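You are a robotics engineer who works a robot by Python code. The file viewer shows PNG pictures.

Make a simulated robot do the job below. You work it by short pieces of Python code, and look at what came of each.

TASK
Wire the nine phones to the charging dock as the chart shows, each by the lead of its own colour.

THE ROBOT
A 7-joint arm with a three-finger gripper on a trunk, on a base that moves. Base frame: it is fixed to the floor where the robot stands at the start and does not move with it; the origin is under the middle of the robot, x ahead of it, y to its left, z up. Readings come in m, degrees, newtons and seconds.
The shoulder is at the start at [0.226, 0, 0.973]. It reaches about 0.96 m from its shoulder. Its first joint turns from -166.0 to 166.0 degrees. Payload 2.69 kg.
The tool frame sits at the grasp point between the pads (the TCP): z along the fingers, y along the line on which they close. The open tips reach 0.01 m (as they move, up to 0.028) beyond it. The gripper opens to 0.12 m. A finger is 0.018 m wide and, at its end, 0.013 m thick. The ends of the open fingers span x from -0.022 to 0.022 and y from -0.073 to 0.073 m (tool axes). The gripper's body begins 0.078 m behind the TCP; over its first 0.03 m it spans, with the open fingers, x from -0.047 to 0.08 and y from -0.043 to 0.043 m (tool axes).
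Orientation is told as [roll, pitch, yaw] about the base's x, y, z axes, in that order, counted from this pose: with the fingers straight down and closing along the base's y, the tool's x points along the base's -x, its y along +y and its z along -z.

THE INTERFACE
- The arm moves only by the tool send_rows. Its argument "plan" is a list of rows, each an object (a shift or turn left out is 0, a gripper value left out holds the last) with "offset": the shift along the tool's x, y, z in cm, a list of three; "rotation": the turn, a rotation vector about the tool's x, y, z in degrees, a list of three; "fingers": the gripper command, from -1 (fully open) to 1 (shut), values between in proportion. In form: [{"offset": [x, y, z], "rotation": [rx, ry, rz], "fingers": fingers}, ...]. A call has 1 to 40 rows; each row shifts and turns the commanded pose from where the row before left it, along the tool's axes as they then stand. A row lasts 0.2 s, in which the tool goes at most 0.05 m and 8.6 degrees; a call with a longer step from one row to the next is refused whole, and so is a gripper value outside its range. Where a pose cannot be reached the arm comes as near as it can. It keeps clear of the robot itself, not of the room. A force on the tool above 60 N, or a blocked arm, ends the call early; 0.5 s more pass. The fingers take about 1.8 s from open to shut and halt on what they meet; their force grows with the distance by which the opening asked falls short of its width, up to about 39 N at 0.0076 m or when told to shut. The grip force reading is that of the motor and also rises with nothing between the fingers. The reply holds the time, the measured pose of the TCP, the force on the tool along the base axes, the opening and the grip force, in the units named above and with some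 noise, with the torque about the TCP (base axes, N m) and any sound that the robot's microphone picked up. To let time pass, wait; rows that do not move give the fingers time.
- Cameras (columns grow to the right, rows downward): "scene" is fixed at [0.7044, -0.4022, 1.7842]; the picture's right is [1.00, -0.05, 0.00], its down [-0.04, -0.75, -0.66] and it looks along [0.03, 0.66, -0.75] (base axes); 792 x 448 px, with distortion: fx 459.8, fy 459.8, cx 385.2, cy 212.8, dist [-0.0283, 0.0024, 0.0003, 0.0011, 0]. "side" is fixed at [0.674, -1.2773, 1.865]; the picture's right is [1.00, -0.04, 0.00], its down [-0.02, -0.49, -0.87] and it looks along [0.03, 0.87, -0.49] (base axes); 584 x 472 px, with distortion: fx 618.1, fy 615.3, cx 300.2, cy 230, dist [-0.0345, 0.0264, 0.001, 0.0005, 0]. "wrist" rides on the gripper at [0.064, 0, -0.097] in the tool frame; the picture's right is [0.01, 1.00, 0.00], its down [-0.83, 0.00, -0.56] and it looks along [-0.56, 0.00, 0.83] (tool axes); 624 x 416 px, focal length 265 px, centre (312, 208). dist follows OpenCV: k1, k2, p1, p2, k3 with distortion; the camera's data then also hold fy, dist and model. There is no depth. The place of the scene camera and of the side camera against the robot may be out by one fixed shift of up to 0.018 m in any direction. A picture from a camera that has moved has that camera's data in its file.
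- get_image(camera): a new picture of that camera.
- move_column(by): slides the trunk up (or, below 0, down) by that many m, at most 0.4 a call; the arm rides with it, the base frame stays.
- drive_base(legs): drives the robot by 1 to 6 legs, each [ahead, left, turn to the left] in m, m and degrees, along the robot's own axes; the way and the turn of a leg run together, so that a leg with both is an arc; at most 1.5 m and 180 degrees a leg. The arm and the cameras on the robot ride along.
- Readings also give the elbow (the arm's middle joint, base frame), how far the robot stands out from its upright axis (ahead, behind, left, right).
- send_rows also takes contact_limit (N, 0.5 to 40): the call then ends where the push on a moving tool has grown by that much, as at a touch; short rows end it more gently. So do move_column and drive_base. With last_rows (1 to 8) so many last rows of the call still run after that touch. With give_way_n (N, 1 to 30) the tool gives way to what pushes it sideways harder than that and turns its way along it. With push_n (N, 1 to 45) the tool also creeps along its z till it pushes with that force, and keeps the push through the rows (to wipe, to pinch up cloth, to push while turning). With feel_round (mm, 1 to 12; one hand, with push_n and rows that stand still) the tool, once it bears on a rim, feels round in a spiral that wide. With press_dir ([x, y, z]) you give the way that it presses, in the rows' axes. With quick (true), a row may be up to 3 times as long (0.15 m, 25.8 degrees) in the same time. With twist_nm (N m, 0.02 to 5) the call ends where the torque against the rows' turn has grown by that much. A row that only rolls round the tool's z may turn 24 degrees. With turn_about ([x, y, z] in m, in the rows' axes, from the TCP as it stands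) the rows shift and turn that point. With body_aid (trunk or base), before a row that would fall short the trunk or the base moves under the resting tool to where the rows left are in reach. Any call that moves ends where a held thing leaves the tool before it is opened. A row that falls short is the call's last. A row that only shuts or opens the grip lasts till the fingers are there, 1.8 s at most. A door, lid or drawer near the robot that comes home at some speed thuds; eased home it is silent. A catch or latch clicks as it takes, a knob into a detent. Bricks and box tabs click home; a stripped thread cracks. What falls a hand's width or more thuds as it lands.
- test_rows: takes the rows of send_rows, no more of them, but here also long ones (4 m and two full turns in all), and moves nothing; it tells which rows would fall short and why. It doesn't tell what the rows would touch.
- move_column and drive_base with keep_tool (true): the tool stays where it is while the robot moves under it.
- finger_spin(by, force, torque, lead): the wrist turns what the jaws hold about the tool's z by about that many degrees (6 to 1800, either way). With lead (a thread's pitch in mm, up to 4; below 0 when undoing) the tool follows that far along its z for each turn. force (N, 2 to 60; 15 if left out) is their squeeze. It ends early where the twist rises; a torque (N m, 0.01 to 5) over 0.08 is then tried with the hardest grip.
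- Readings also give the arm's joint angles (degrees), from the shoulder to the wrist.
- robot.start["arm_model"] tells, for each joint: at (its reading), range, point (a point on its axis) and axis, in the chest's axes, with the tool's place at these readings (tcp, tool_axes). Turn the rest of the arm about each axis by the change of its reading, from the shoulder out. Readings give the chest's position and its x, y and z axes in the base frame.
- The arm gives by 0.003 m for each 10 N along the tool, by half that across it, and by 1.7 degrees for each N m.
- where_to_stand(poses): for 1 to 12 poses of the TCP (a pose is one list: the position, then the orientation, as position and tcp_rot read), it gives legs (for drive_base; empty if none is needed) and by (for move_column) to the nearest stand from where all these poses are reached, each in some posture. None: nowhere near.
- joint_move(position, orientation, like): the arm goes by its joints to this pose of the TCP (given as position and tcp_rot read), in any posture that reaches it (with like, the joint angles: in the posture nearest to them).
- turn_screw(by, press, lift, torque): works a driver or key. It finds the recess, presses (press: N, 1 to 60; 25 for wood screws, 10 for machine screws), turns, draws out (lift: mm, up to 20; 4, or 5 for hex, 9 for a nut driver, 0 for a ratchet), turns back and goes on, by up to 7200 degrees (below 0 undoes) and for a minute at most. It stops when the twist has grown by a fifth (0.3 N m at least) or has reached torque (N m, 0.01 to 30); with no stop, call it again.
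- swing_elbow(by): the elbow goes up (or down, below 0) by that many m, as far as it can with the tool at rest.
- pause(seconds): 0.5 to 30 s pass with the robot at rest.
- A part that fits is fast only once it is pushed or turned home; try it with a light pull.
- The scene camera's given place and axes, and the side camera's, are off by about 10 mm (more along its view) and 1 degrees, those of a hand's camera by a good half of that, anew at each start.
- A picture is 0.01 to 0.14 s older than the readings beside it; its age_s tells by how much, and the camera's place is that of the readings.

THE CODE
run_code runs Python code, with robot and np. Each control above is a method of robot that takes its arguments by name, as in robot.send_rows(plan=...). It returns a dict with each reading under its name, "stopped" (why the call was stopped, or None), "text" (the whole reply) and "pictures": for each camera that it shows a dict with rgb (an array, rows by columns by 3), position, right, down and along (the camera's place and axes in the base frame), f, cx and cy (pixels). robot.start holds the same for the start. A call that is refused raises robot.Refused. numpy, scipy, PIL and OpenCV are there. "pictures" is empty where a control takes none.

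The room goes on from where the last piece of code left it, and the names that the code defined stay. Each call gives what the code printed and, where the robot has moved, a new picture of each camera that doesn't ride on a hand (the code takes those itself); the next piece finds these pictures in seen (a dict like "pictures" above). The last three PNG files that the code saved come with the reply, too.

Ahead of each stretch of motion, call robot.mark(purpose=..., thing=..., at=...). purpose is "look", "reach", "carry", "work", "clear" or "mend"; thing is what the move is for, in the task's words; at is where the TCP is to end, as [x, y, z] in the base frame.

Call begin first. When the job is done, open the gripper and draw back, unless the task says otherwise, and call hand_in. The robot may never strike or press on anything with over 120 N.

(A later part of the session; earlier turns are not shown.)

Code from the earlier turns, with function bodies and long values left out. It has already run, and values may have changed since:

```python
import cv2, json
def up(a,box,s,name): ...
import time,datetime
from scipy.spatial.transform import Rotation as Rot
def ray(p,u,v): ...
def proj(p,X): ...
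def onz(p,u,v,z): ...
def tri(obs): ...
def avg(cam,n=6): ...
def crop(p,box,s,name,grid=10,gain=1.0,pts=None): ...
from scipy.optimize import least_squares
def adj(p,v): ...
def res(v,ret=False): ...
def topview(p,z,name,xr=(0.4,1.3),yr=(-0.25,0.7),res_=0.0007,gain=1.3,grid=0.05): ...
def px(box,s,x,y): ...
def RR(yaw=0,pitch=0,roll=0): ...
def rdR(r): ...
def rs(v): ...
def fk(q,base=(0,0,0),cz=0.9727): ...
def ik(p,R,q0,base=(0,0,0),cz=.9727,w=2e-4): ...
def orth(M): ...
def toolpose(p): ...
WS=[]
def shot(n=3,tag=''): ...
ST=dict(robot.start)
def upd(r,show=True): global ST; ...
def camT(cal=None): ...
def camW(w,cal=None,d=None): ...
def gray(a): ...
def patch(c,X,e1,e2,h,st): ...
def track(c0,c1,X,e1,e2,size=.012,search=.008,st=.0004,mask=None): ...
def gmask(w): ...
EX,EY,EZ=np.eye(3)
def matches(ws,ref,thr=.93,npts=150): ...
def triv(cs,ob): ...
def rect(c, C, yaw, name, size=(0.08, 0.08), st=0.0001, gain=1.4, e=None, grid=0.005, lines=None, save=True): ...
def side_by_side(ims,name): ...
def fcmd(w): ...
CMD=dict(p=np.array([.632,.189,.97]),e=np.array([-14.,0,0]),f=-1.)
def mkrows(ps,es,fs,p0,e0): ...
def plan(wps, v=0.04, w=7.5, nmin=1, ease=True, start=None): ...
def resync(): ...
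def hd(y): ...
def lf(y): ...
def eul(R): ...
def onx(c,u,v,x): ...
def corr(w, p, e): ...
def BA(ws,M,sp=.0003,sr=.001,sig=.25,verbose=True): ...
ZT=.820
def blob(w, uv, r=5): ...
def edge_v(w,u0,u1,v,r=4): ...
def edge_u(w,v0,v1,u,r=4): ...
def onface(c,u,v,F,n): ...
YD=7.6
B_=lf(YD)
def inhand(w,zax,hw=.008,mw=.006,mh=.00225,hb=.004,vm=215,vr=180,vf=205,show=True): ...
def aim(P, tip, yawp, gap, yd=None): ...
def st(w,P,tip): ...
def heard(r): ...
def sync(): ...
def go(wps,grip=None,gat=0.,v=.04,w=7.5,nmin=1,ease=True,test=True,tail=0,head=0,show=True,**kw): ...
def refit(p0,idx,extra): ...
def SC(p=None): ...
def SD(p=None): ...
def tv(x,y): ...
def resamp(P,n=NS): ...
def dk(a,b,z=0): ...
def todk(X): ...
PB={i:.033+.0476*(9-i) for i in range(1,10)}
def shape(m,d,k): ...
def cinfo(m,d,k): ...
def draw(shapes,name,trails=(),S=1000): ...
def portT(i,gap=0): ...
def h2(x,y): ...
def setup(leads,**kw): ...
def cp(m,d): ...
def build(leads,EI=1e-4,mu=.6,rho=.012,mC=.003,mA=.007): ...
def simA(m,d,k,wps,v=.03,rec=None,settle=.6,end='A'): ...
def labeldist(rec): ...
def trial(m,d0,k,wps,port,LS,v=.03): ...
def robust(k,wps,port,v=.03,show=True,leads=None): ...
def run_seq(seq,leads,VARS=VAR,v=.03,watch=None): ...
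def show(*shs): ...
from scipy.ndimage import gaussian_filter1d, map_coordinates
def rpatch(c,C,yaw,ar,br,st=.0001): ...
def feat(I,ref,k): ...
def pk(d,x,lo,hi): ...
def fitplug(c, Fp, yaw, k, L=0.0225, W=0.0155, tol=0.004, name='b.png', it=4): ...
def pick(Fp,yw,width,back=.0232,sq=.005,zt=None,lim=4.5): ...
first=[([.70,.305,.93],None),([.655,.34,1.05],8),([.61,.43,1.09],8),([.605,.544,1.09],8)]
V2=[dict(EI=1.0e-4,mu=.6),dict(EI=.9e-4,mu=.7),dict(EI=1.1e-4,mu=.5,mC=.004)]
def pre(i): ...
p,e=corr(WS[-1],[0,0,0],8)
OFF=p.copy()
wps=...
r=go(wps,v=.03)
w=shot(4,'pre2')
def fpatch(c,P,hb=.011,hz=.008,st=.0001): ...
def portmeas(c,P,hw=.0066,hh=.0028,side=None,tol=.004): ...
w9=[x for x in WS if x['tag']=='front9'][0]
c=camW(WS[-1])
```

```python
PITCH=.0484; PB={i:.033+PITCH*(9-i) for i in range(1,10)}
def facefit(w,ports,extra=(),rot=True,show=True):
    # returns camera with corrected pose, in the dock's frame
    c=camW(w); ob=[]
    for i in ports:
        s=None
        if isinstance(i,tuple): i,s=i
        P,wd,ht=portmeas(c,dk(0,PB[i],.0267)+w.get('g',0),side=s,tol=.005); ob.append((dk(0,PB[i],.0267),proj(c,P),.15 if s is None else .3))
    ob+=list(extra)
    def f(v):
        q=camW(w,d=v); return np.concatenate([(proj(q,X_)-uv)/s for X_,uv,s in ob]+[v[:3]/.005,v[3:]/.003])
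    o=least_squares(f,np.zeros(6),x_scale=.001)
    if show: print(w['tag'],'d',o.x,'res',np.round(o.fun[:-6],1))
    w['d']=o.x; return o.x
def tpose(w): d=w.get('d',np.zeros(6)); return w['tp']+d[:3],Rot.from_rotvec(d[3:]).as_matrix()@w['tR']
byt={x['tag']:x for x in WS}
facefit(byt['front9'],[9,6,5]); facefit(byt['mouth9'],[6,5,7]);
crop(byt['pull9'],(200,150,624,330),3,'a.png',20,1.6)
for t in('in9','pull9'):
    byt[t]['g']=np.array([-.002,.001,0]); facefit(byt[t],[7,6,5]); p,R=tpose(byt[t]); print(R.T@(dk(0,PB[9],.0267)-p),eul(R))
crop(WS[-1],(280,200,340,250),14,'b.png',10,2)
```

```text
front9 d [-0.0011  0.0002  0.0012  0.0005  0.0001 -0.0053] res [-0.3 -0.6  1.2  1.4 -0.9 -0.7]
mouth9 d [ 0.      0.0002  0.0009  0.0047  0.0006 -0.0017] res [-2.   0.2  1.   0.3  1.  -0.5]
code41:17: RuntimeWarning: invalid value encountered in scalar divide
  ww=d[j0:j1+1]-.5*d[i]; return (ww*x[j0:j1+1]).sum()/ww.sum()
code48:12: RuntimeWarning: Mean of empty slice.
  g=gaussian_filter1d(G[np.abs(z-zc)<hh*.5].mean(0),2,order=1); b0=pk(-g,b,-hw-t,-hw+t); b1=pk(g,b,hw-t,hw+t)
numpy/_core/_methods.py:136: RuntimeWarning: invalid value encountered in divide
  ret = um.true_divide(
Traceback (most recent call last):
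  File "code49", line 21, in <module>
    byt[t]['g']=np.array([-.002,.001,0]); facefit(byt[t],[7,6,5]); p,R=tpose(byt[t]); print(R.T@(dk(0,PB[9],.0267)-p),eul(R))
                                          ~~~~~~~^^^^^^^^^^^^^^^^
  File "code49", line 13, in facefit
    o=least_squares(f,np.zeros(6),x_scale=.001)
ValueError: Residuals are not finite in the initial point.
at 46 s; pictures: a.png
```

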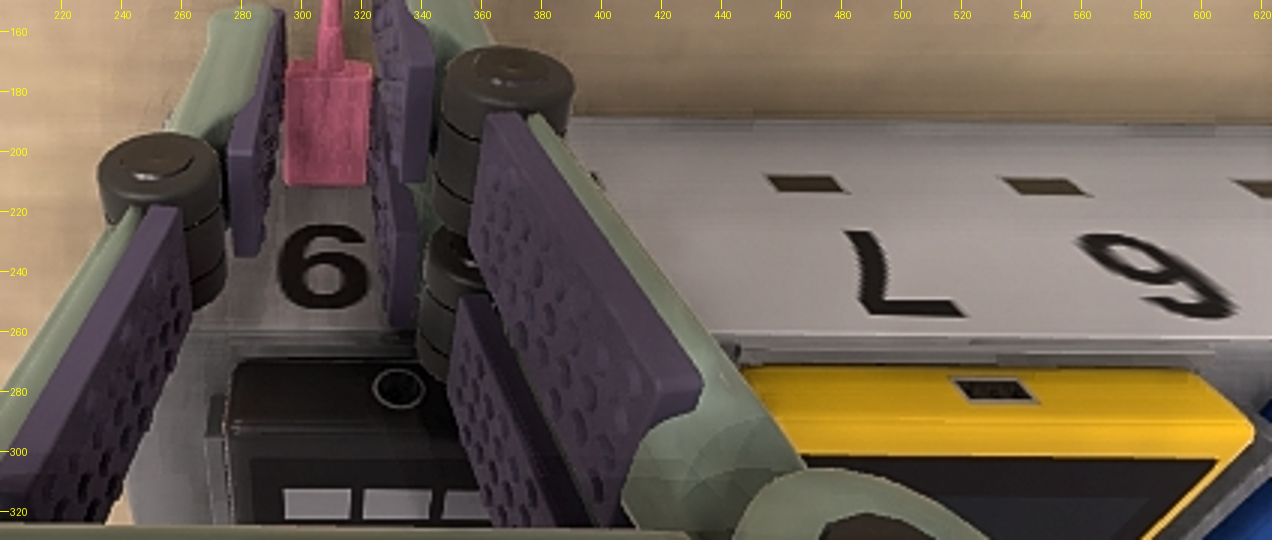

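```python
YD=7.85; A_=hd(YD);B_=lf(YD); OD=np.array([.9161,.2305,0])-B_*.033
def linemeas(c,b,z,g=0,tol=.003):
    P=dk(0,b,z)+g; G,zz,bb=fpatch(c,P,.004,tol+.002); d=np.abs(gaussian_filter1d(G.mean(1),2,order=1)); return proj(c,P+EZ*pk(d,zz,-tol,tol))
def facefit(w,ports,bot=(),ucon=None,show=True):
    w.pop('d',None); c=camW(w); ob=[]; g=w.get('g',0)
    for i in ports:
        s=None
        if isinstance(i,tuple): i,s=i
        P,wd,ht=portmeas(c,dk(0,PB[i],.0267)+g,side=s,tol=.004); ob.append((dk(0,PB[i],.0267),proj(c,P),.2 if s is None else .4))
    def f(v):
        q=camW(w,d=v); r=[(proj(q,X_)-uv)/s for X_,uv,s in ob]+[v[:3]/.005,v[3:]/.003]
        if ucon: r.append([(proj(q,dk(0,PB[ucon[0]],.0267))[0]-ucon[1])/.2])
        return np.concatenate(r)
    o=least_squares(f,np.zeros(6),x_scale=.001); w['d']=o.x
    if show: print(w['tag'],'d',o.x,'res',np.round(o.fun[:2*len(ob)],1))
    return o.x
facefit(byt['front9'],[9,6,5]); facefit(byt['mouth9'],[7,6],ucon=(9,309.8))
for t in('in9','pull9'):
    byt[t]['g']=np.array([-.002,.001,0]); facefit(byt[t],[7,6],ucon=(9,307.7)); p,R=tpose(byt[t]); print(R.T@(dk(0,PB[9],.0267)-p),eul(R))
w=WS[-1]; w['g']=np.array([-.002,0,-.001]); facefit(w,[4,5,6]); c=camW(w); p,R=tpose(w); print(R.T@(dk(0,PB[2],.0267)-p),eul(R))
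def portpts(i): return [dk(0,PB[i]+s*.0066,.0267+t*.0028) for s in(-1,1) for t in(-1,1)]
crop(w,(280,195,340,250),14,'b.png',10,2,pts=proj(c,portpts(2)+[dk(0,PB[2],0)]))
```

```text
front9 d [-0.0012 -0.      0.0014 -0.0002 -0.     -0.0018] res [-0.2 -0.4  0.7  1.  -0.6 -0.6]
mouth9 d [-0.0006  0.      0.0016 -0.0002 -0.     -0.0013] res [ 0.5 -0.3 -0.3  0.3]
in9 d [-0.0004 -0.0011  0.0027 -0.0003 -0.0001 -0.0024] res [ 0.8 -0.5 -0.5  0.5]
[-0.0263 -0.0005  0.0275] [ 7.8367  0.8508 -0.4129]
pull9 d [ 0.0007 -0.0008  0.002  -0.0007 -0.0001 -0.0022] res [ 0.9 -0.4 -0.6  0.4]
[-0.0264 -0.0005  0.0273] [ 7.7875 -0.0277 -0.1831]
pre2 d [-0.0001  0.003   0.0027  0.0001 -0.     -0.0013] res [-0.3  0.6  0.6 -0.7 -0.3  0.2]
[-0.0533  0.0039  0.0406] [ 7.6091  0.3848 -0.0944]
at 46 s; pictures: b.png
```

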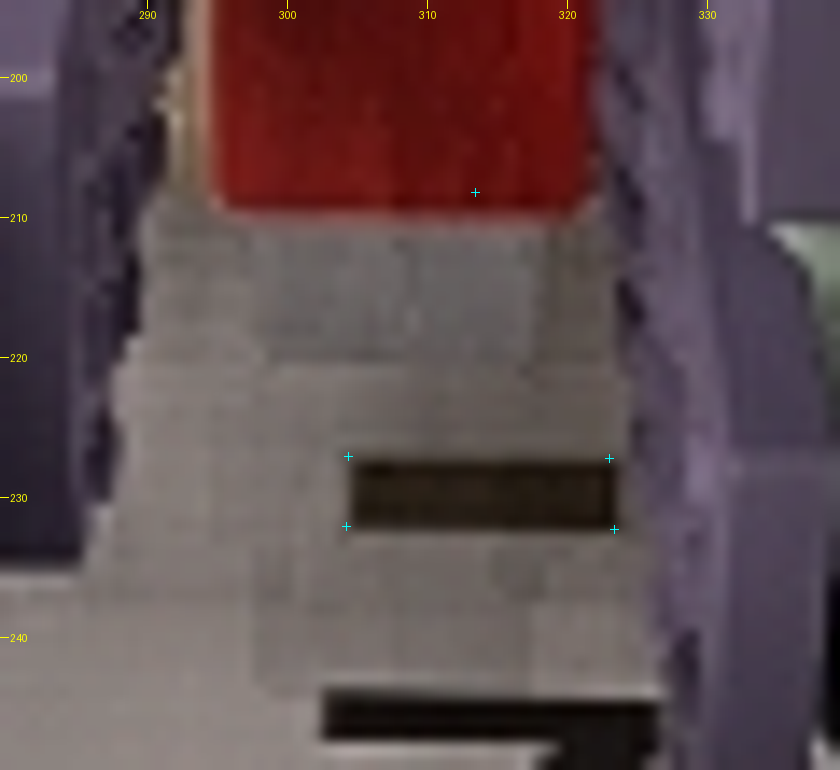

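```python
PITCH=.0476; PB={i:.033+PITCH*(9-i) for i in range(1,10)}
byt['pull9']['g']=np.array([-.004,.001,.002]); facefit(byt['pull9'],[7,6],ucon=(9,307.7)); p,R=tpose(byt['pull9']); print('seated ref',R.T@(dk(0,PB[9],.0267)-p))
w=WS[-1]; w['g']=np.array([-.004,0,.001]); facefit(w,[4,5,6],ucon=(2,314.0))
def target(w,i):
    # port position in the frame of the readings
    p,R=tpose(w); return w['tp']+w['tR']@(R.T@(dk(0,PB[i],.0267)-p))
def mouth(P,TIP,yawp=-.4,gap=.004,v=.012):
    p,y=aim(P,TIP,yawp,gap); p,e=corr(WS[-1],p,y)
    go([(p,e)],v=v,test=False); w=shot(3,'mouth'); print('tip-port',st(w,P,TIP)); return w
def press(P,TIP,yawp=-.4,depth=.009,lim=14,step=.0015,over=.006):
    p,y=aim(P,TIP,yawp,.002); p,e=corr(WS[-1],p,y); n=int(np.ceil((depth+.002+over)/step))
    ps=[p]+[p+A_*step*k for k in range(1,n+1)]
    r=upd(robot.send_rows(plan=mkrows(ps,[e]*len(ps),[None]*len(ps),CMD['p'],CMD['e']),contact_limit=lim)); print(heard(r),r['wrist_torque'])
    if r['stopped']: sync()
    else: CMD['p']=ps[-1];CMD['e']=e
    w=shot(3,'in'); print('tip-port',st(w,P,TIP)); return r
def pull(d=.002,lim=6.5):
    Rc=RR(*CMD['e']); rows=[{'offset':[float(x) for x in Rc.T@(-A_)*d*20]} for i in range(5)]+[{},{}]
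    r=upd(robot.send_rows(plan=rows,contact_limit=lim)); print(heard(r)); sync(); return r
P=target(w,2); print(P); TIP=[-.0322,-.0003,.0251]
w=mouth(P,TIP); crop(w,(280,185,340,250),9,'a.png',10,2,pts=proj(camW(w),[P+B_*s*.0065+EZ*t*.0028 for s in(-1,1) for t in(-1,1)]))
robot.mark(purpose='work',thing='press red plug into port 2',at=[float(x) for x in portT(2)])
r=press(P,TIP); crop(WS[-1],(280,160,340,250),7,'b.png',10,2)
```

```text
pull9 d [ 0.0022 -0.0007 -0.0001 -0.0008 -0.0001 -0.0023] res [ 0.9 -0.4 -0.6  0.4]
seated ref [-0.0249 -0.0005  0.0251]
pre2 d [ 0.0028 -0.0023  0.0001 -0.0005 -0.0001 -0.0017] res [-0.   0.6  0.7 -0.7 -0.5  0.2]
[0.8678 0.5629 0.8466]
t 46.4 p [0.8317, 0.5588, 0.8725] rot [-0.4, -0.1, 8.2] F [0.0, -0.2, -0.5] grip 0.016 18.9 q [0.1, 99.2, -87.9, 80.6, 98.5, -93.9, 72.9] el [0.741, 0.2092, 1.0794]  
tip-port (array([-3.64,  0.2 ,  0.71]), array([ 8.3 , -0.09, -0.41]))
t 49.0 p [0.8408, 0.5603, 0.8728] rot [-0.1, 0.5, 8.2] F [-0.5, -0.7, 2.6] grip 0.0164 18.9 q [-0.7, 98.7, -87.6, 78.0, 98.4, -94.3, 71.1] el [0.7414, 0.2145, 1.0765] STOP stopped in row 11: the force on the tool changed by as much as was asked; the commanded pose now lies on the row's line, as far along as the tool got
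[] [0.02, -0.04, 0.0]
tip-port (array([3.48, 1.18, 0.61]), array([ 8.3 ,  0.38, -0.12]))
at 49 s; pictures: scene, side, a.png, b.png
```

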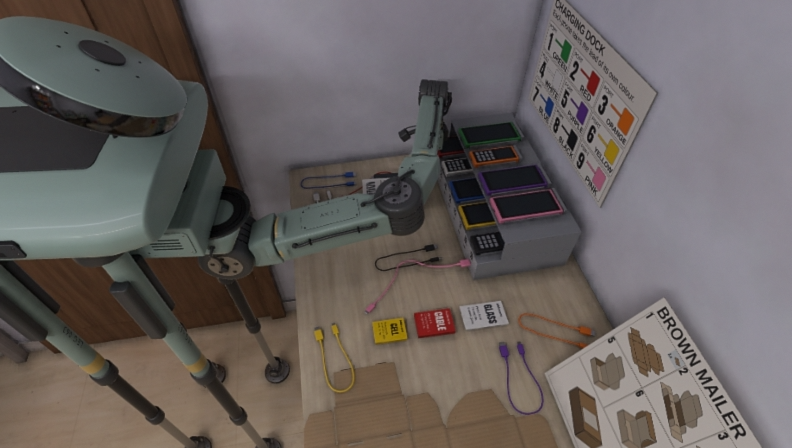

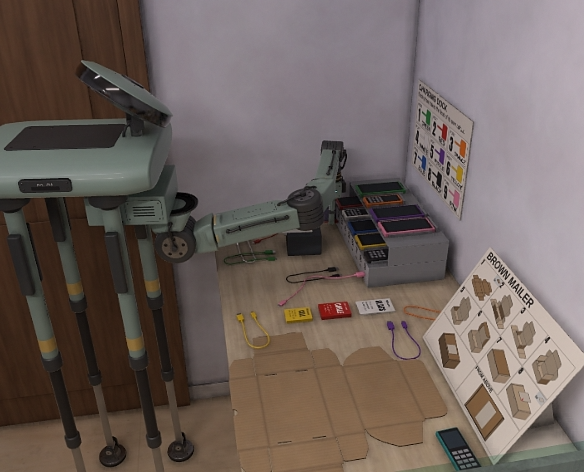

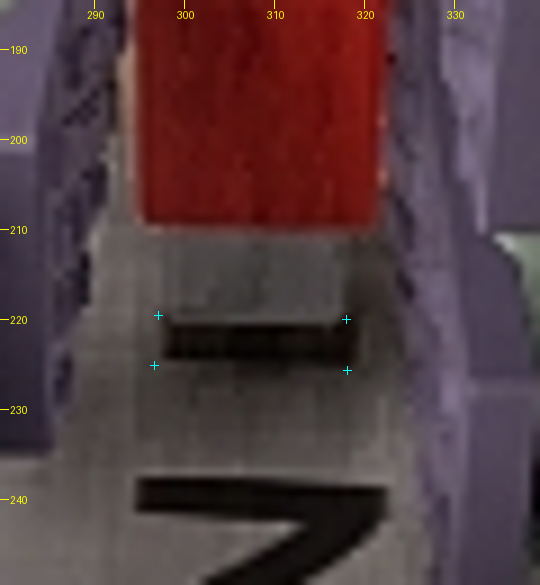

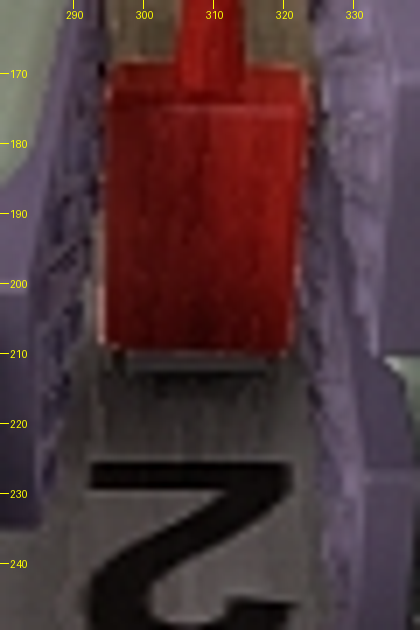

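```python
w=WS[-1]; w['g']=np.array([-.005,.002,.001]); facefit(w,[4,5]); p,R=tpose(w); print(R.T@(dk(0,PB[2],.0267)-p),eul(R))
w2=WS[-2]; w2['g']=np.array([-.003,.002,.0]); facefit(w2,[4,5],ucon=(2,308.3)); p,R=tpose(w2); print(R.T@(dk(0,PB[2],.0267)-p),eul(R))
crop(w,(0,130,624,330),2.3,'a.png',20,1.6); print(ST['text'])
```

```text
in d [ 0.0038 -0.0021  0.0009  0.0014  0.0002 -0.0018] res [-0.1  0.7  0.1 -0.7]
[-0.0277 -0.0015  0.0265] [ 8.1929  0.3739 -0.0398]
mouth d [ 0.0028 -0.0028  0.0001  0.0005  0.     -0.0023] res [ 0.5  0.6 -0.3 -0.6]
[-0.0359 -0.      0.0257] [ 8.1702 -0.0962 -0.3801]
clock: 49.0
position: [0.8408, 0.5603, 0.8728]
tcp_rot: [-0.1, 0.5, 8.2]
ft_force: [-0.5, -0.7, 2.6]
wrist_torque: [0.02, -0.04, 0.0]
grip_width: 0.0164
grasp_force: 18.9
joint angles: [-0.7, 98.7, -87.6, 78.0, 98.4, -94.3, 71.1]
elbow: [0.7414, 0.2145, 1.0765]
joints allow a turn about the tool's z of: [100.0, -240.0]
trunk travel left (down, up): [-0.599, 0.014]
robot x, y, heading: [0.1587, 0.1744, 0.3]
stands out: [0.731, 0.306, 0.43, 0.306]
chest position: [0.2848, 0.1752, 1.0211]
chest axes: [[1.0, 0.0021, 0.0002], [-0.0021, 1.0, 0.0001], [-0.0002, -0.0001, 1.0]]
stopped in row 11: the force on the tool changed by as much as was asked; the commanded pose now lies on the row's line, as far along as the tool got
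at 49 s; pictures: a.png
```

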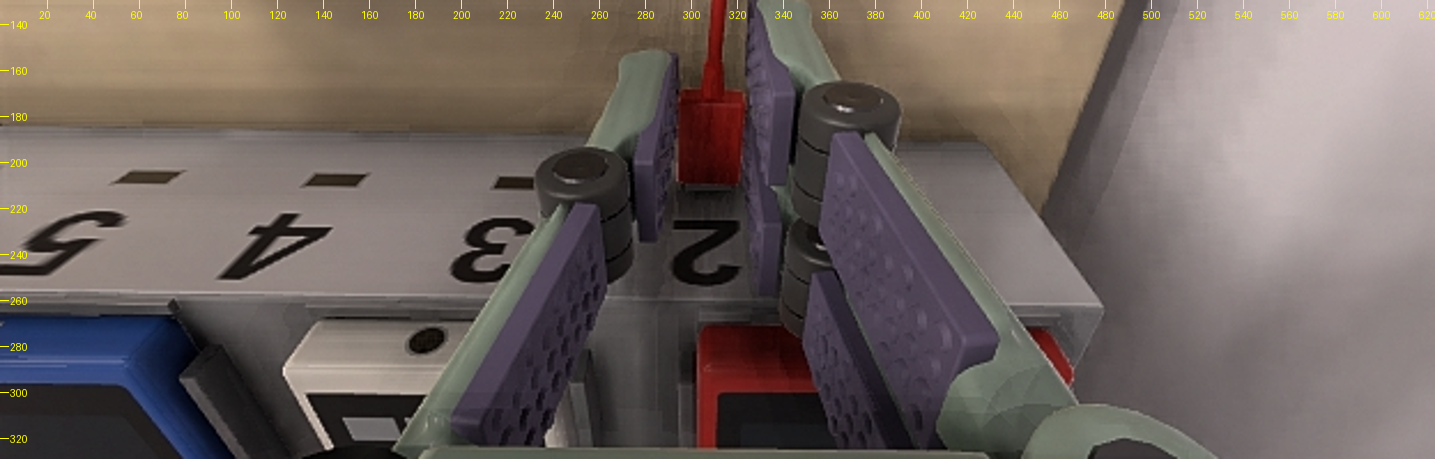

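```python
p0=CMD['p'].copy(); e=np.array([8.1,0.2,0.])
ps=[p0-B_*.001]+[p0-B_*(.001+.00008*k)+A_*.001*k for k in range(1,12)]
r=upd(robot.send_rows(plan=mkrows(ps,[e]*len(ps),[fcmd(.009)]*len(ps),CMD['p'],CMD['e']),contact_limit=22)); print(heard(r),r['wrist_torque']); sync()
w=shot(3,'in'); print(st(w,P,TIP)); crop(w,(280,160,340,250),7,'b.png',10,2)
```

```text
t 51.7 p [0.8438, 0.5612, 0.8737] rot [0.7, 1.0, 8.6] F [-19.3, -4.4, 0.5] grip 0.0164 39.5 q [-0.6, 98.2, -87.2, 77.0, 98.5, -94.4, 69.7] el [0.7421, 0.214, 1.0774]  
['heard: snap'] [-0.12, 0.51, 0.03]
(array([7.82, 1.83, 2.07]), array([8.65, 0.88, 0.6 ]))
at 52 s; pictures: scene, side, b.png
```

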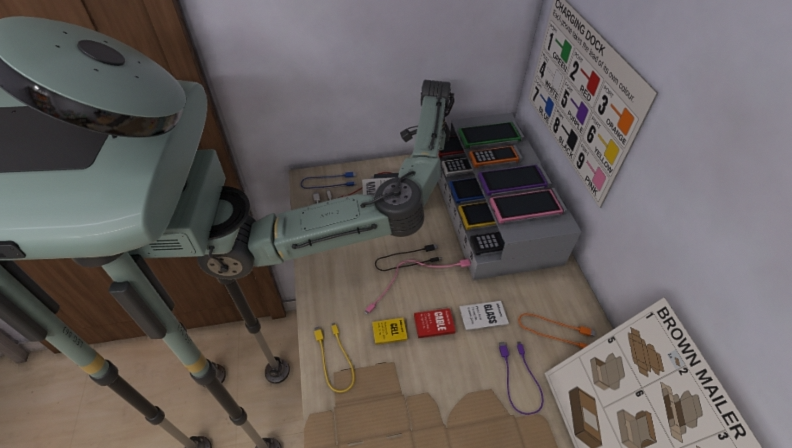

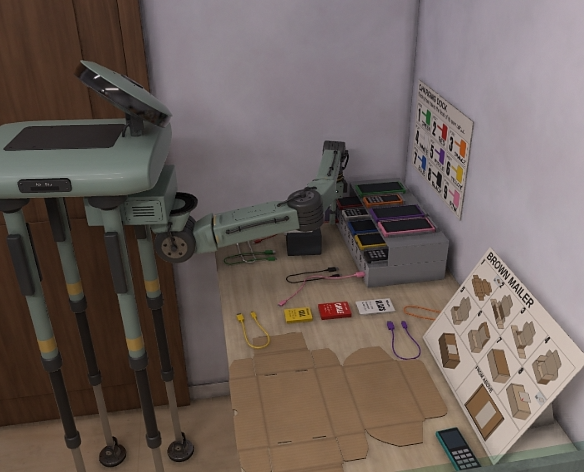

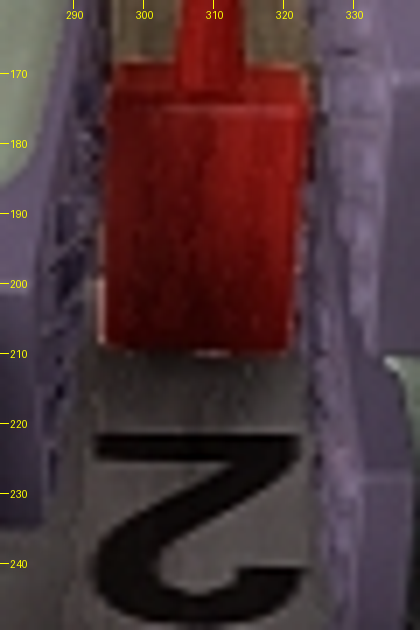

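```python
CMD['p']=ps[-1].copy(); CMD['e']=e.copy()
r=go([(CMD['p']-A_*.0082+B_*.0005,None)],v=.002,ease=False,test=False,tail=2)
w=shot(3,'pull'); print(st(w,P,TIP)); crop(w,(280,160,340,250),7,'b.png',10,2)
```

```text
t 53.2 p [0.8416, 0.5616, 0.8732] rot [0.9, -0.3, 8.4] F [-0.4, 4.1, 0.5] grip 0.0164 38.2 q [0.2, 98.2, -86.9, 78.8, 97.5, -93.6, 70.9] el [0.7392, 0.2112, 1.0737]  
(array([ 7.71, -0.07,  1.38]), array([ 8.56, -0.32,  0.91]))
at 53 s; pictures: scene, side, b.png
```

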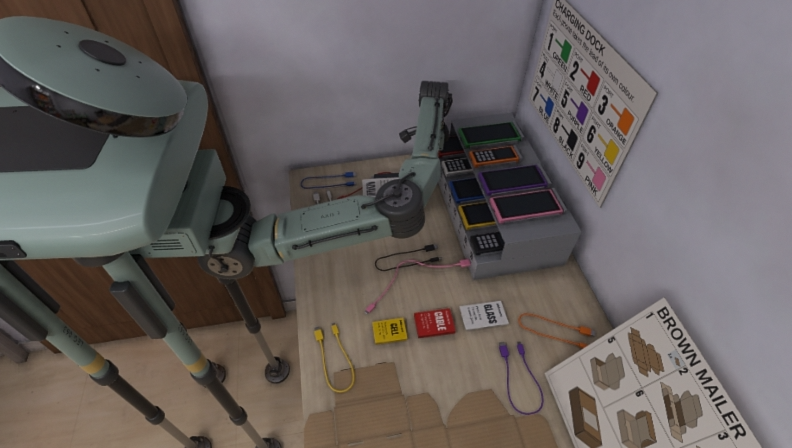

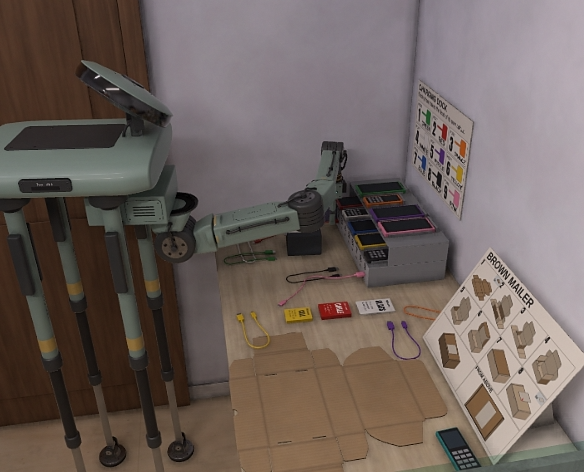

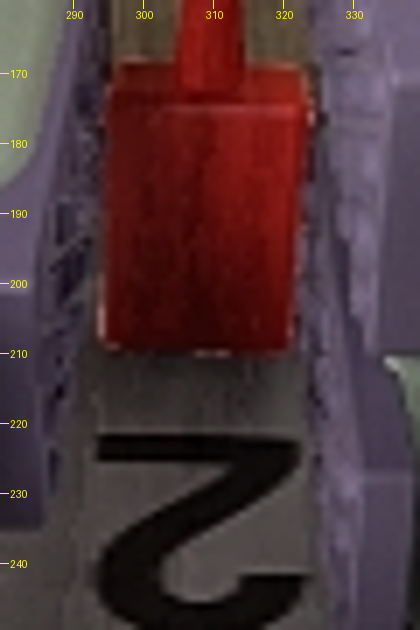

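```python
r=go([(CMD['p']-A_*.0014+B_*.001,None)],v=.0007,ease=False,test=False,tail=2)
w=shot(2,'pull'); print(st(w,P,TIP), edge_v(w,298,314,221.5))
VARS=[dict(EI=1.0e-4,mu=.6),dict(EI=.75e-4,mu=.7),dict(EI=1.4e-4,mu=.5,mC=.004),dict(EI=1.4e-4,mu=.8,mC=.0025)]
pinkw=[([.646,.188,.879],None),([.72,.195,.925],-5),([.846,.2205,.894],8)]
out=[]
for kw_ in [[([.80,.30,.93],None),([.73,.30,1.04],None),([.65,.29,1.07],8),([.615,.29,1.06],8),([.68,.30,1.01],8),([.78,.275,.94],YD)],
            [([.80,.30,.93],None),([.73,.29,1.06],None),([.65,.265,1.10],8),([.65,.29,1.07],8),([.71,.30,1.01],8),([.79,.275,.94],YD)],
            [([.80,.30,.93],None),([.75,.32,1.03],None),([.68,.33,1.07],8),([.70,.32,1.02],8),([.79,.28,.94],YD)]]:
    s1,_=run_seq([('pink',pinkw,9),('black',kw_,8)],['pink','black'],VARS); out.append(s1)
side_by_side([draw(s,None).crop((250,250,700,750)) for s in out],'a.png')
```

```text
t 54.3 p [0.8414, 0.5616, 0.873] rot [0.8, -0.5, 8.2] F [3.0, 2.3, 1.0] grip 0.0164 38.6 q [0.2, 98.3, -87.0, 79.0, 97.3, -93.6, 71.3] el [0.7392, 0.2112, 1.0737]  
(array([8.38, 1.84, 1.3 ]), array([ 8.31, -0.56,  0.89])) 222.4613734197185
pink(-0.250 -0.032 h-133 u1.0 k0.083) black(-0.236 0.090 h179 u0.5 k0.022)  L 0.103
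pink(-0.280 -0.025 h-149 u1.0 k0.065) black(-0.209 0.093 h-125 u1.0 k0.193)  L 0.038
pink(-0.237 -0.032 h-127 u1.0 k0.090) black(-0.286 0.108 h172 u-0.8 k0.098)  L 0.104
pink(-0.232 -0.023 h-126 u1.0 k0.099) black(-0.293 0.087 h-161 u1.0 k0.144)  L 0.049
pink(-0.250 -0.032 h-133 u1.0 k0.084) black(-0.259 0.100 h164 u-0.7 k0.026)  L 0.104
pink(-0.280 -0.025 h-149 u1.0 k0.065) black(-0.223 0.101 h-133 u1.0 k0.191)  L 0.027
pink(-0.236 -0.032 h-127 u1.0 k0.091) black(-0.290 0.080 h-159 u1.0 k0.144)  L 0.055
pink(-0.232 -0.023 h-126 u1.0 k0.099) black(-0.288 0.048 h-151 u1.0 k0.130)  L 0.08
pink(-0.249 -0.032 h-133 u1.0 k0.084) black(-0.181 0.103 h159 u1.0 k-0.001)  L 0.087
pink(-0.280 -0.025 h-149 u1.0 k0.065) black(-0.185 0.086 h-112 u1.0 k0.197)  L 0.06
pink(-0.237 -0.032 h-127 u1.0 k0.090) black(-0.205 0.111 h166 u1.0 k0.018)  L 0.091
pink(-0.216 -0.026 h-133 u1.0 k0.100) black(-0.144 0.097 h71 u-0.0 k-0.005)  L 0.085
at 54 s; pictures: scene, side, a.png
```

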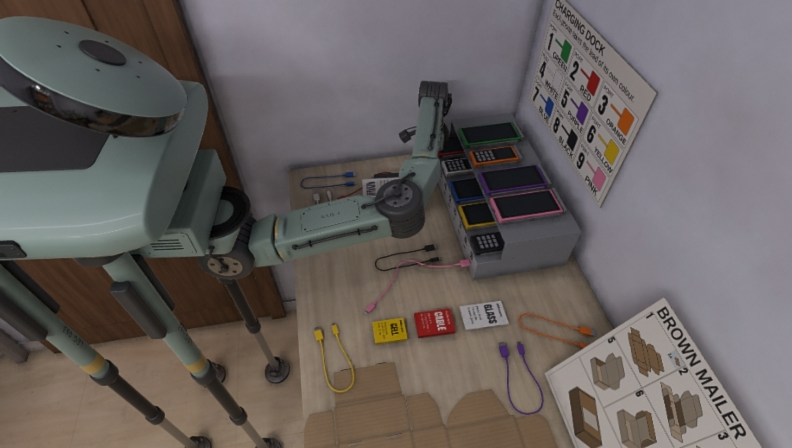

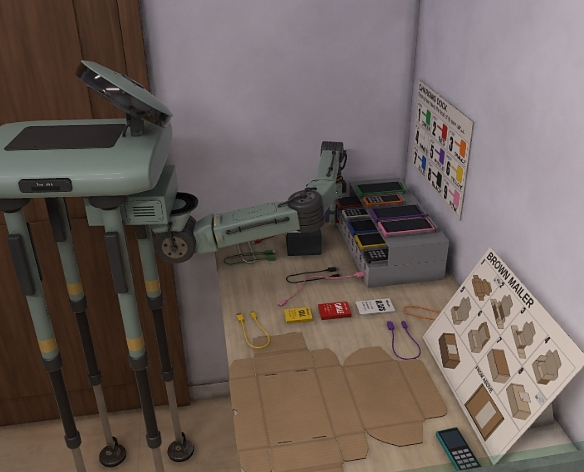

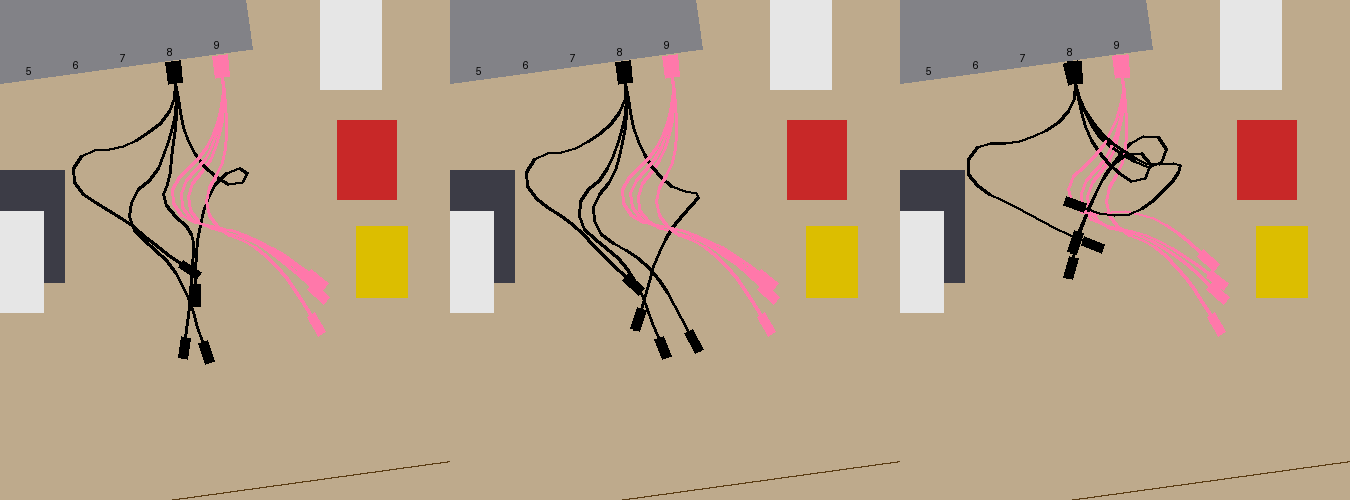

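```python
robot.mark(purpose='clear',thing='red plug in port 2',at=[0.83,0.555,0.96])
p0=CMD['p']
r=go([(p0+[0,0,.02]-A_*.002,YD),(p0+[0,0,.075]-A_*.015,None),([.825,.45,.975],None),([.812,.305,.95],8)],grip=fcmd(.026),head=1)
robot.mark(purpose='reach',thing='black lead, dock plug',at=[0.813,0.295,0.85])
w=shot(4,'h'); c=camW(w); print(w['tp'],eul(w['tR'])); crop(w,(0,0,624,416),2,'a.png',0,1.2)
Fp,yw=fitplug(c,[.838,.296,ZT+.008],9,'black',tol=.005)
```

```text
t 57.9 p [0.8112, 0.3037, 0.9467] rot [0.5, -0.5, 7.9] F [-0.8, 0.6, 0.1] grip 0.0259 0.0 q [40.9, 103.3, -74.8, 109.9, 107.6, -98.7, 64.5] el [0.6699, -0.0279, 1.1124]  
[0.8121 0.3032 0.9462] [ 7.896  -0.4724  0.4413]
front [0.8341 0.299  0.828 ] yaw 10.9 W 0.0152 L 0.0243 scatter 0.00007
at 58 s; pictures: scene, side, a.png, b.png
```

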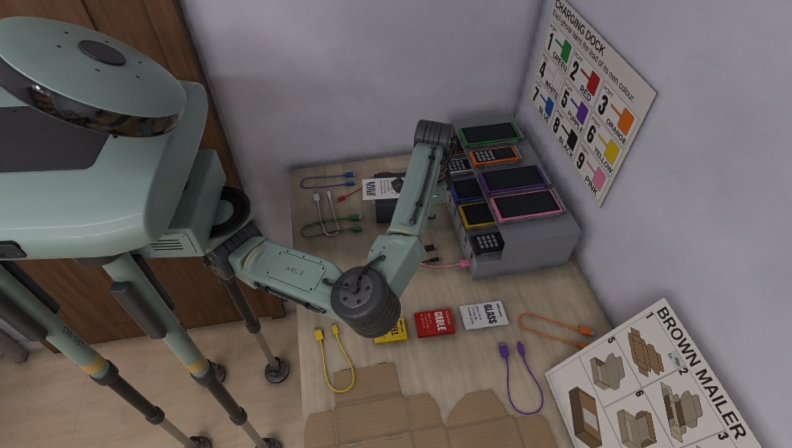

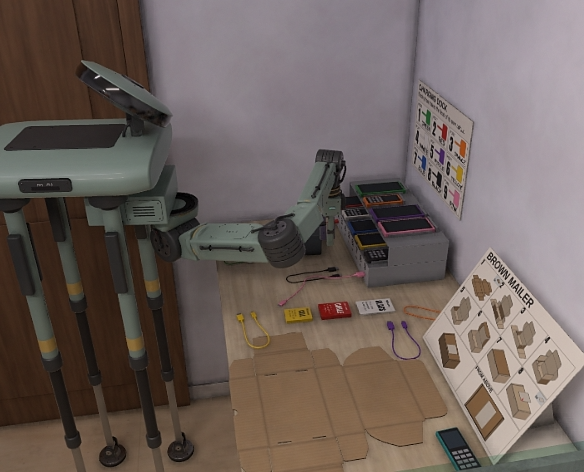

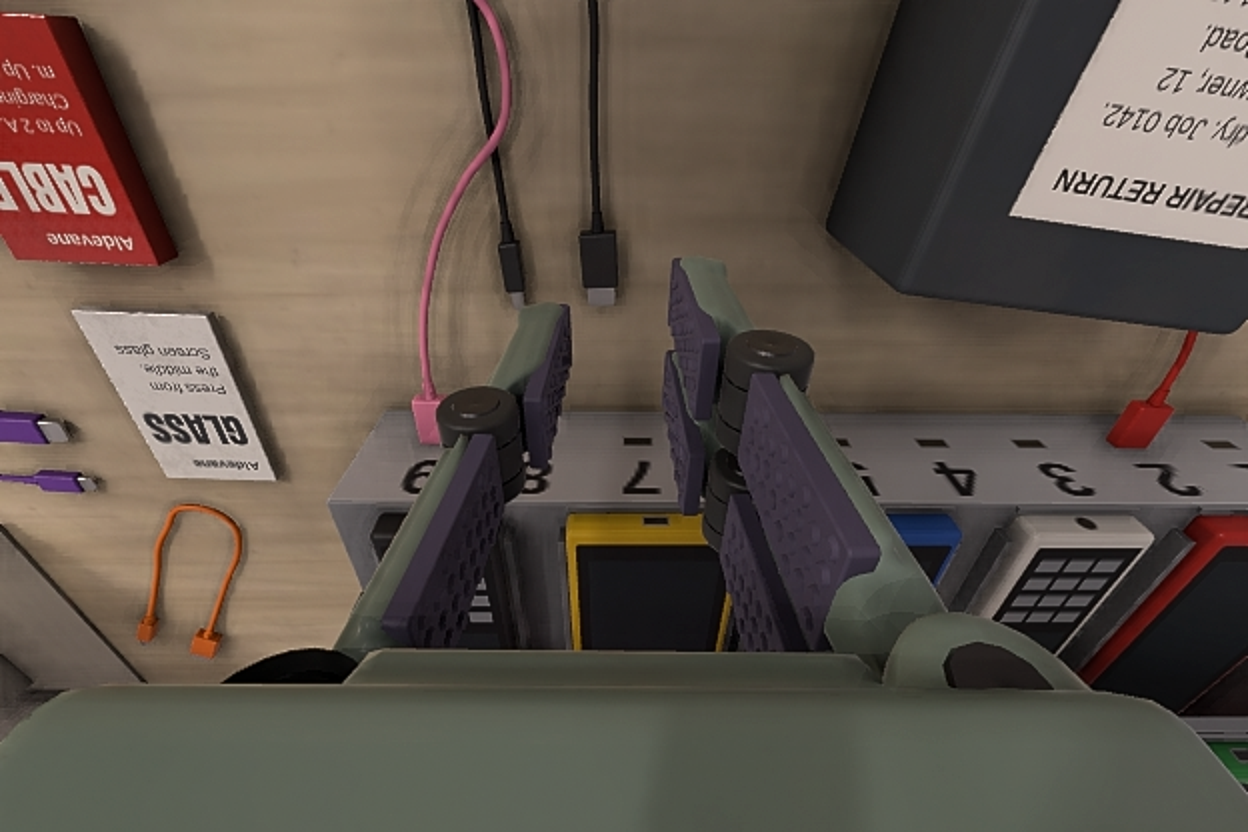

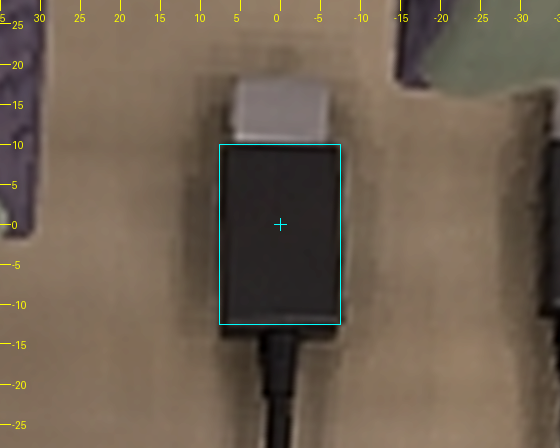

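```python
def rebase(w=None):
    # free hand: take the true pose as the commanded one, so that goals are met in the true frame
    w=w or WS[-1]; e=eul(w['tR']); e[0]+=360*round((CMD['e'][0]-e[0])/360); CMD['p']=w['tp'].copy(); CMD['e']=e
def approach(Fp,yw,k,L=.0225,W=.0155,zp=.866,grip=None,via=(),back=.0235,**kw):
    rebase(); yw+=360*round((CMD['e'][0]-yw)/360); g=Fp-hd(yw)*back; g[2]=zp
    r=go(list(via)+[(g,yw)],grip=grip,**kw)
    w=shot(4,'pre'); return fitplug(camW(w),Fp,yw,k,L,W)
def handA(w,z=.0251):
    ct=camT(); o=inhand(w,z,show=False); vf=edge_v(w,302,314,210); fr=onz(ct,308,vf,z-.004)
    print('front v %.1f x %.4f'%(vf,fr[0]),'metal y %.4f'%o['metal'][1]); return [fr[0]-.0092,o['metal'][1],z]
Fp,yw=approach(Fp,yw,'black')
w=pick(Fp,yw,.016,back=.0236); print([l for l in ST['text'].split('\n') if 'touch' in l]); crop(w,(260,135,360,245),6,'a.png',10,2.2); TIP=handA(w); inhand(w,.0251)
```

```text
t 59.0 p [0.8111, 0.2963, 0.8692] rot [0.2, 0.1, 10.8] F [-0.4, -0.4, -0.4] grip 0.0259 0.0 q [42.3, 97.9, -82.3, 114.2, 100.4, -93.6, 62.1] el [0.6748, -0.037, 1.0739]  
front [0.835  0.2987 0.828 ] yaw 10.5 W 0.0149 L 0.0255 scatter 0.00003
t 62.7 p [0.8108, 0.2923, 0.8487] rot [0.0, 0.0, 10.5] F [-0.1, -0.1, -1.1] grip 0.016 19.0 q [42.8, 96.1, -84.1, 115.1, 98.1, -92.6, 62.4] el [0.6727, -0.0391, 1.0601]  
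[0.81   0.2911 0.8478] [10.4809 -0.0054  0.1147] goal [0.8118 0.2944 0.8541]
['a touch in row 10; it went on from row 11']
front v 211.5 x -0.0242 metal y -0.0003
metal 297.4 318.3 [-0.028  -0.0003  0.0228] w 0.0123
rear 294.3 323.6 [-0.004   0.      0.0216] w 0.0156
front 295.3 321.6 [-0.02   -0.0001  0.0216] w 0.0149
at 63 s; pictures: scene, side, b.png, a.png
```

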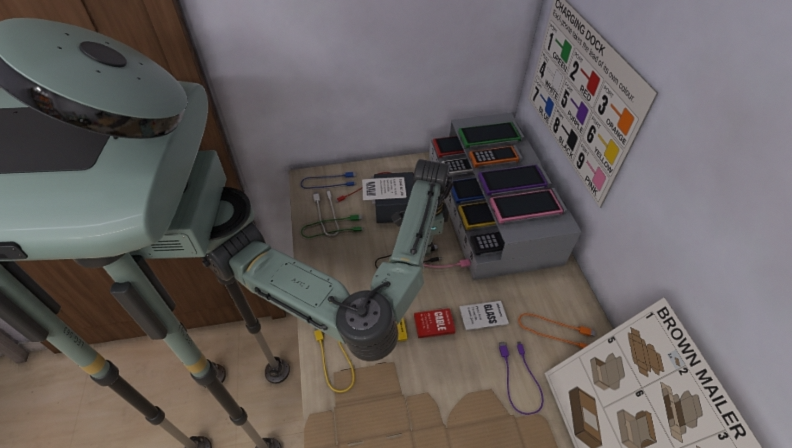

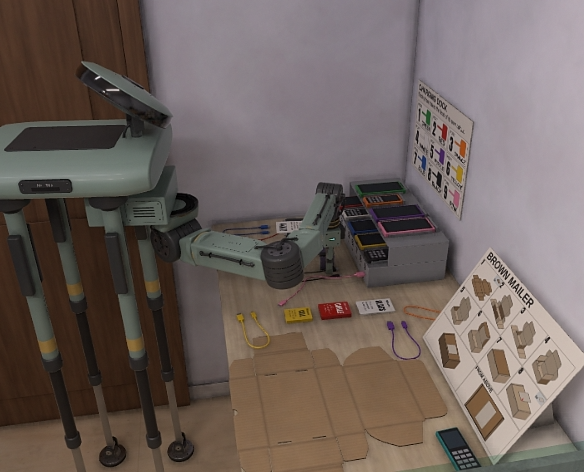

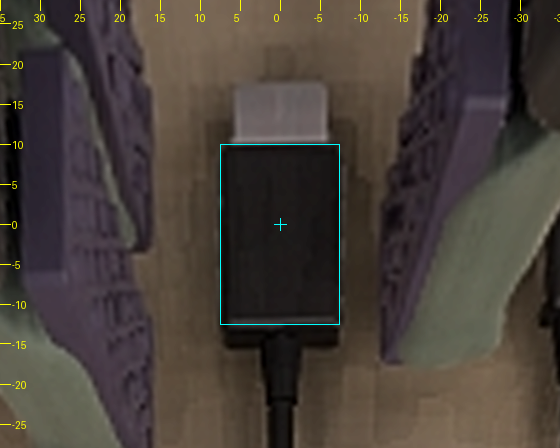

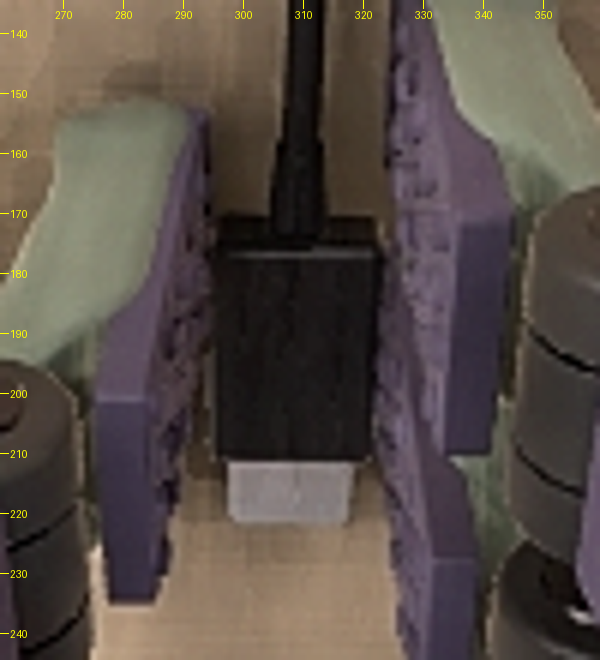

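```python
TIP[2]=.0245; TIP[0]=-.033; rebase()
robot.mark(purpose='carry',thing='black lead to port 8',at=[float(x) for x in portT(8)])
r=go([([.80,.295,.93],None),([.73,.29,1.06],None),([.645,.268,1.105],8)],v=.03)
time.sleep(.5); shot(1); WS.pop(); w=shot(3,'apex'); crop(w,(0,0,624,416),2,'a.png',0,1.2); crop(avg('side',3),(210,170,380,320),6,'b.png',20,1.3)
```

```text
t 66.0 p [0.6459, 0.2725, 1.1034] rot [-0.1, -0.3, 8.1] F [-0.4, 0.5, 0.2] grip 0.016 18.9 q [51.9, 115.2, -46.2, 119.6, 136.0, -109.6, 78.5] el [0.5999, -0.0541, 1.1932]
at 66 s; pictures: scene, side, a.png, b.png
```

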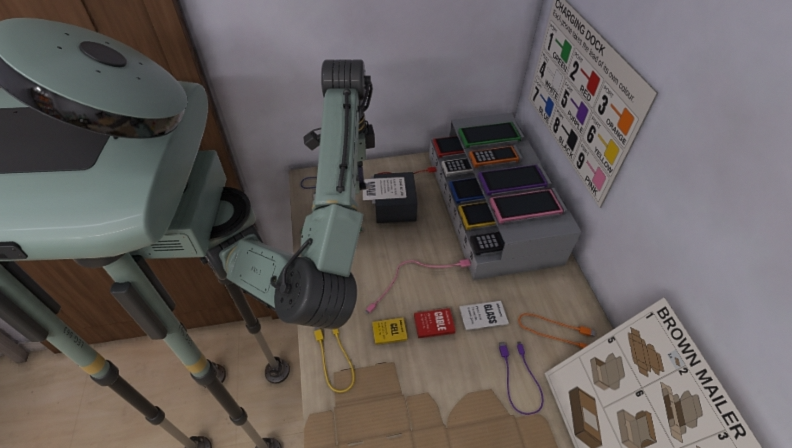

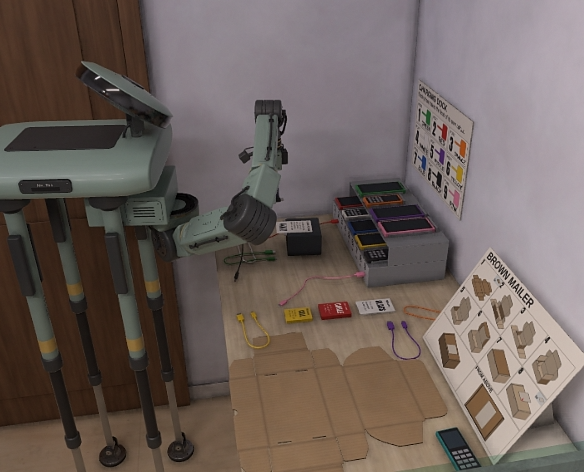

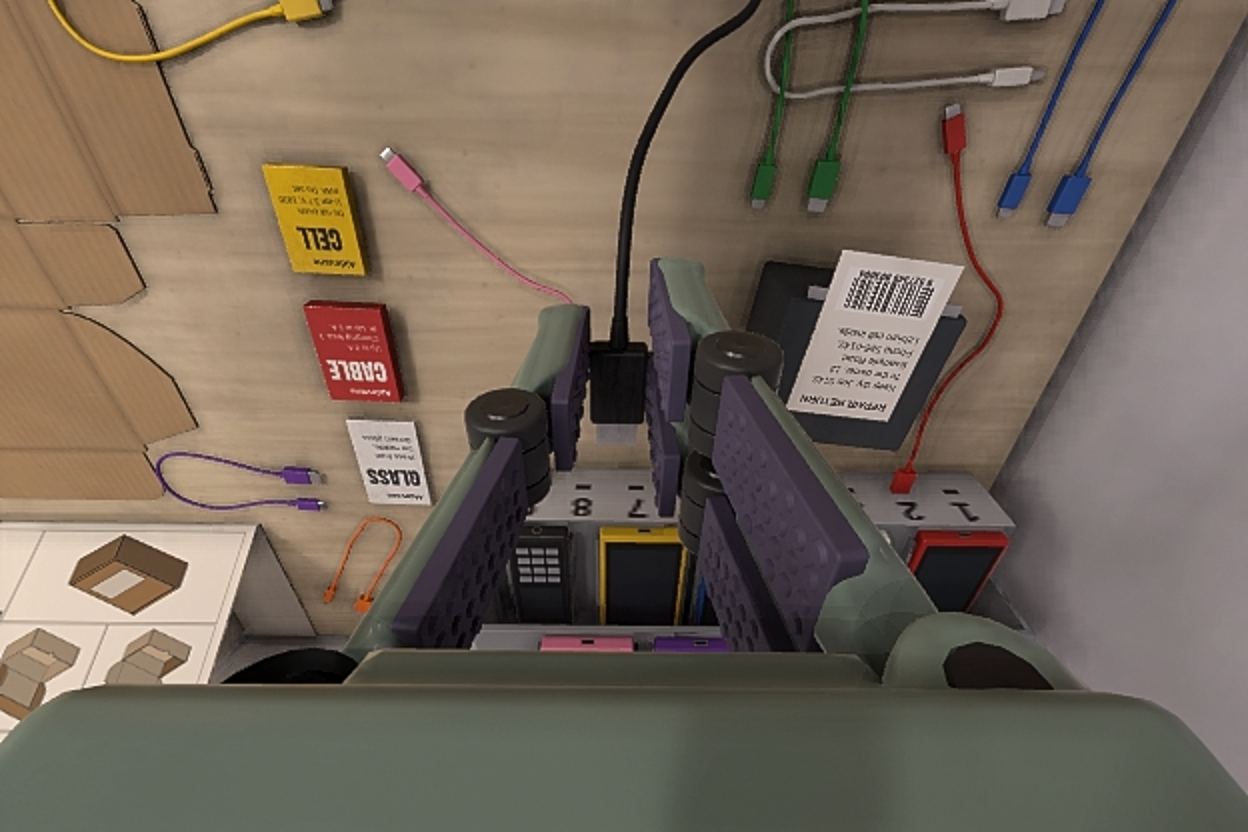

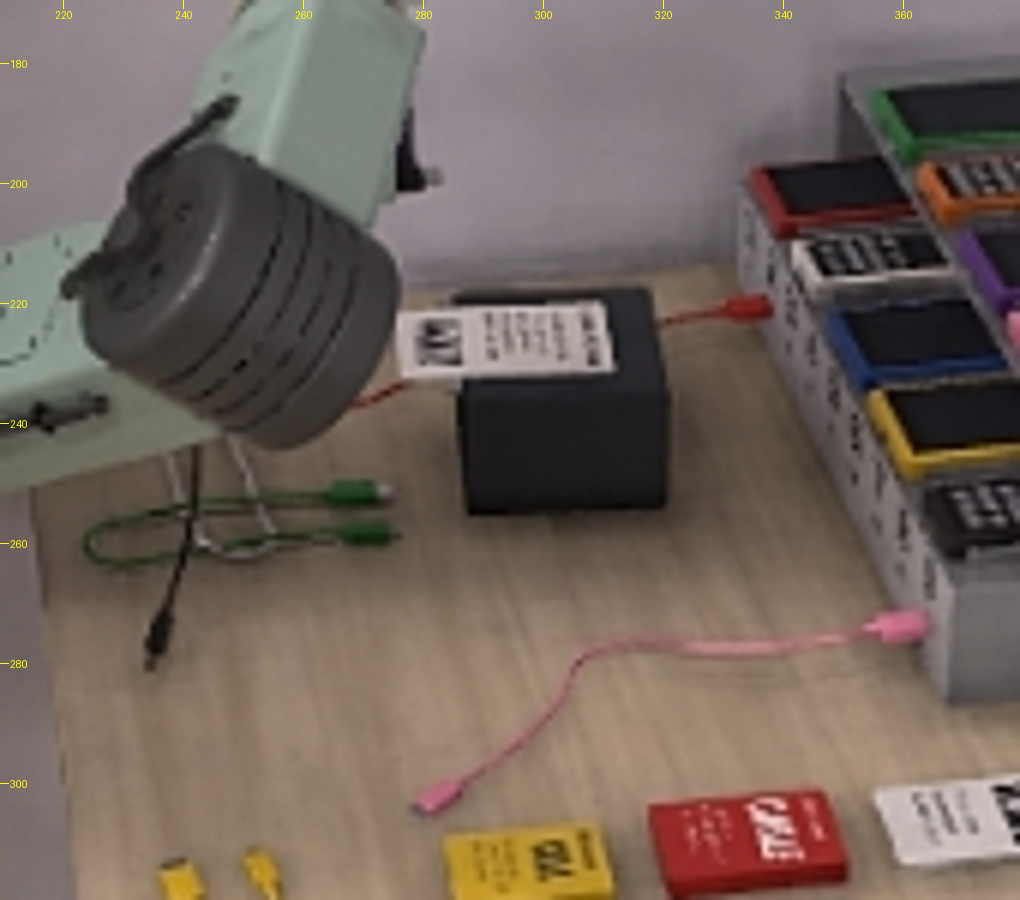

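```python
rebase()
r=go([([.67,.28,1.07],8),([.72,.285,1.01],8),([.795,.275,.935],YD),pre(8)],v=.03)
w=shot(4,'pre8'); print(w['tp'],eul(w['tR'])); crop(w,(0,130,624,330),2.3,'a.png',20,1.6); crop(avg('side',3),(210,220,380,320),6,'b.png',20,1.3)
w['g']=np.array([-.003,0,.001]); facefit(w,[8,6,5]); P=target(w,8); print(P)
crop(w,(280,195,340,250),9,'c.png',10,2,pts=proj(camW(w),portpts(8)))
```

```text
t 69.1 p [0.8549, 0.269, 0.8865] rot [-0.1, 0.1, 8.0] F [0.4, -0.1, 0.5] grip 0.016 18.6 q [42.6, 98.2, -81.1, 106.0, 100.3, -96.3, 56.7] el [0.6713, -0.0408, 1.0762]  
[0.8546 0.2685 0.8866] [ 7.9734 -0.0926 -0.162 ]
pre8 d [ 0.0027 -0.0004 -0.0012  0.0004  0.     -0.0005] res [ 0.  -0.1 -0.1  0.1  0.   0. ]
[0.9069 0.278  0.8479]
at 69 s; pictures: scene, side, a.png, b.png, c.png
```

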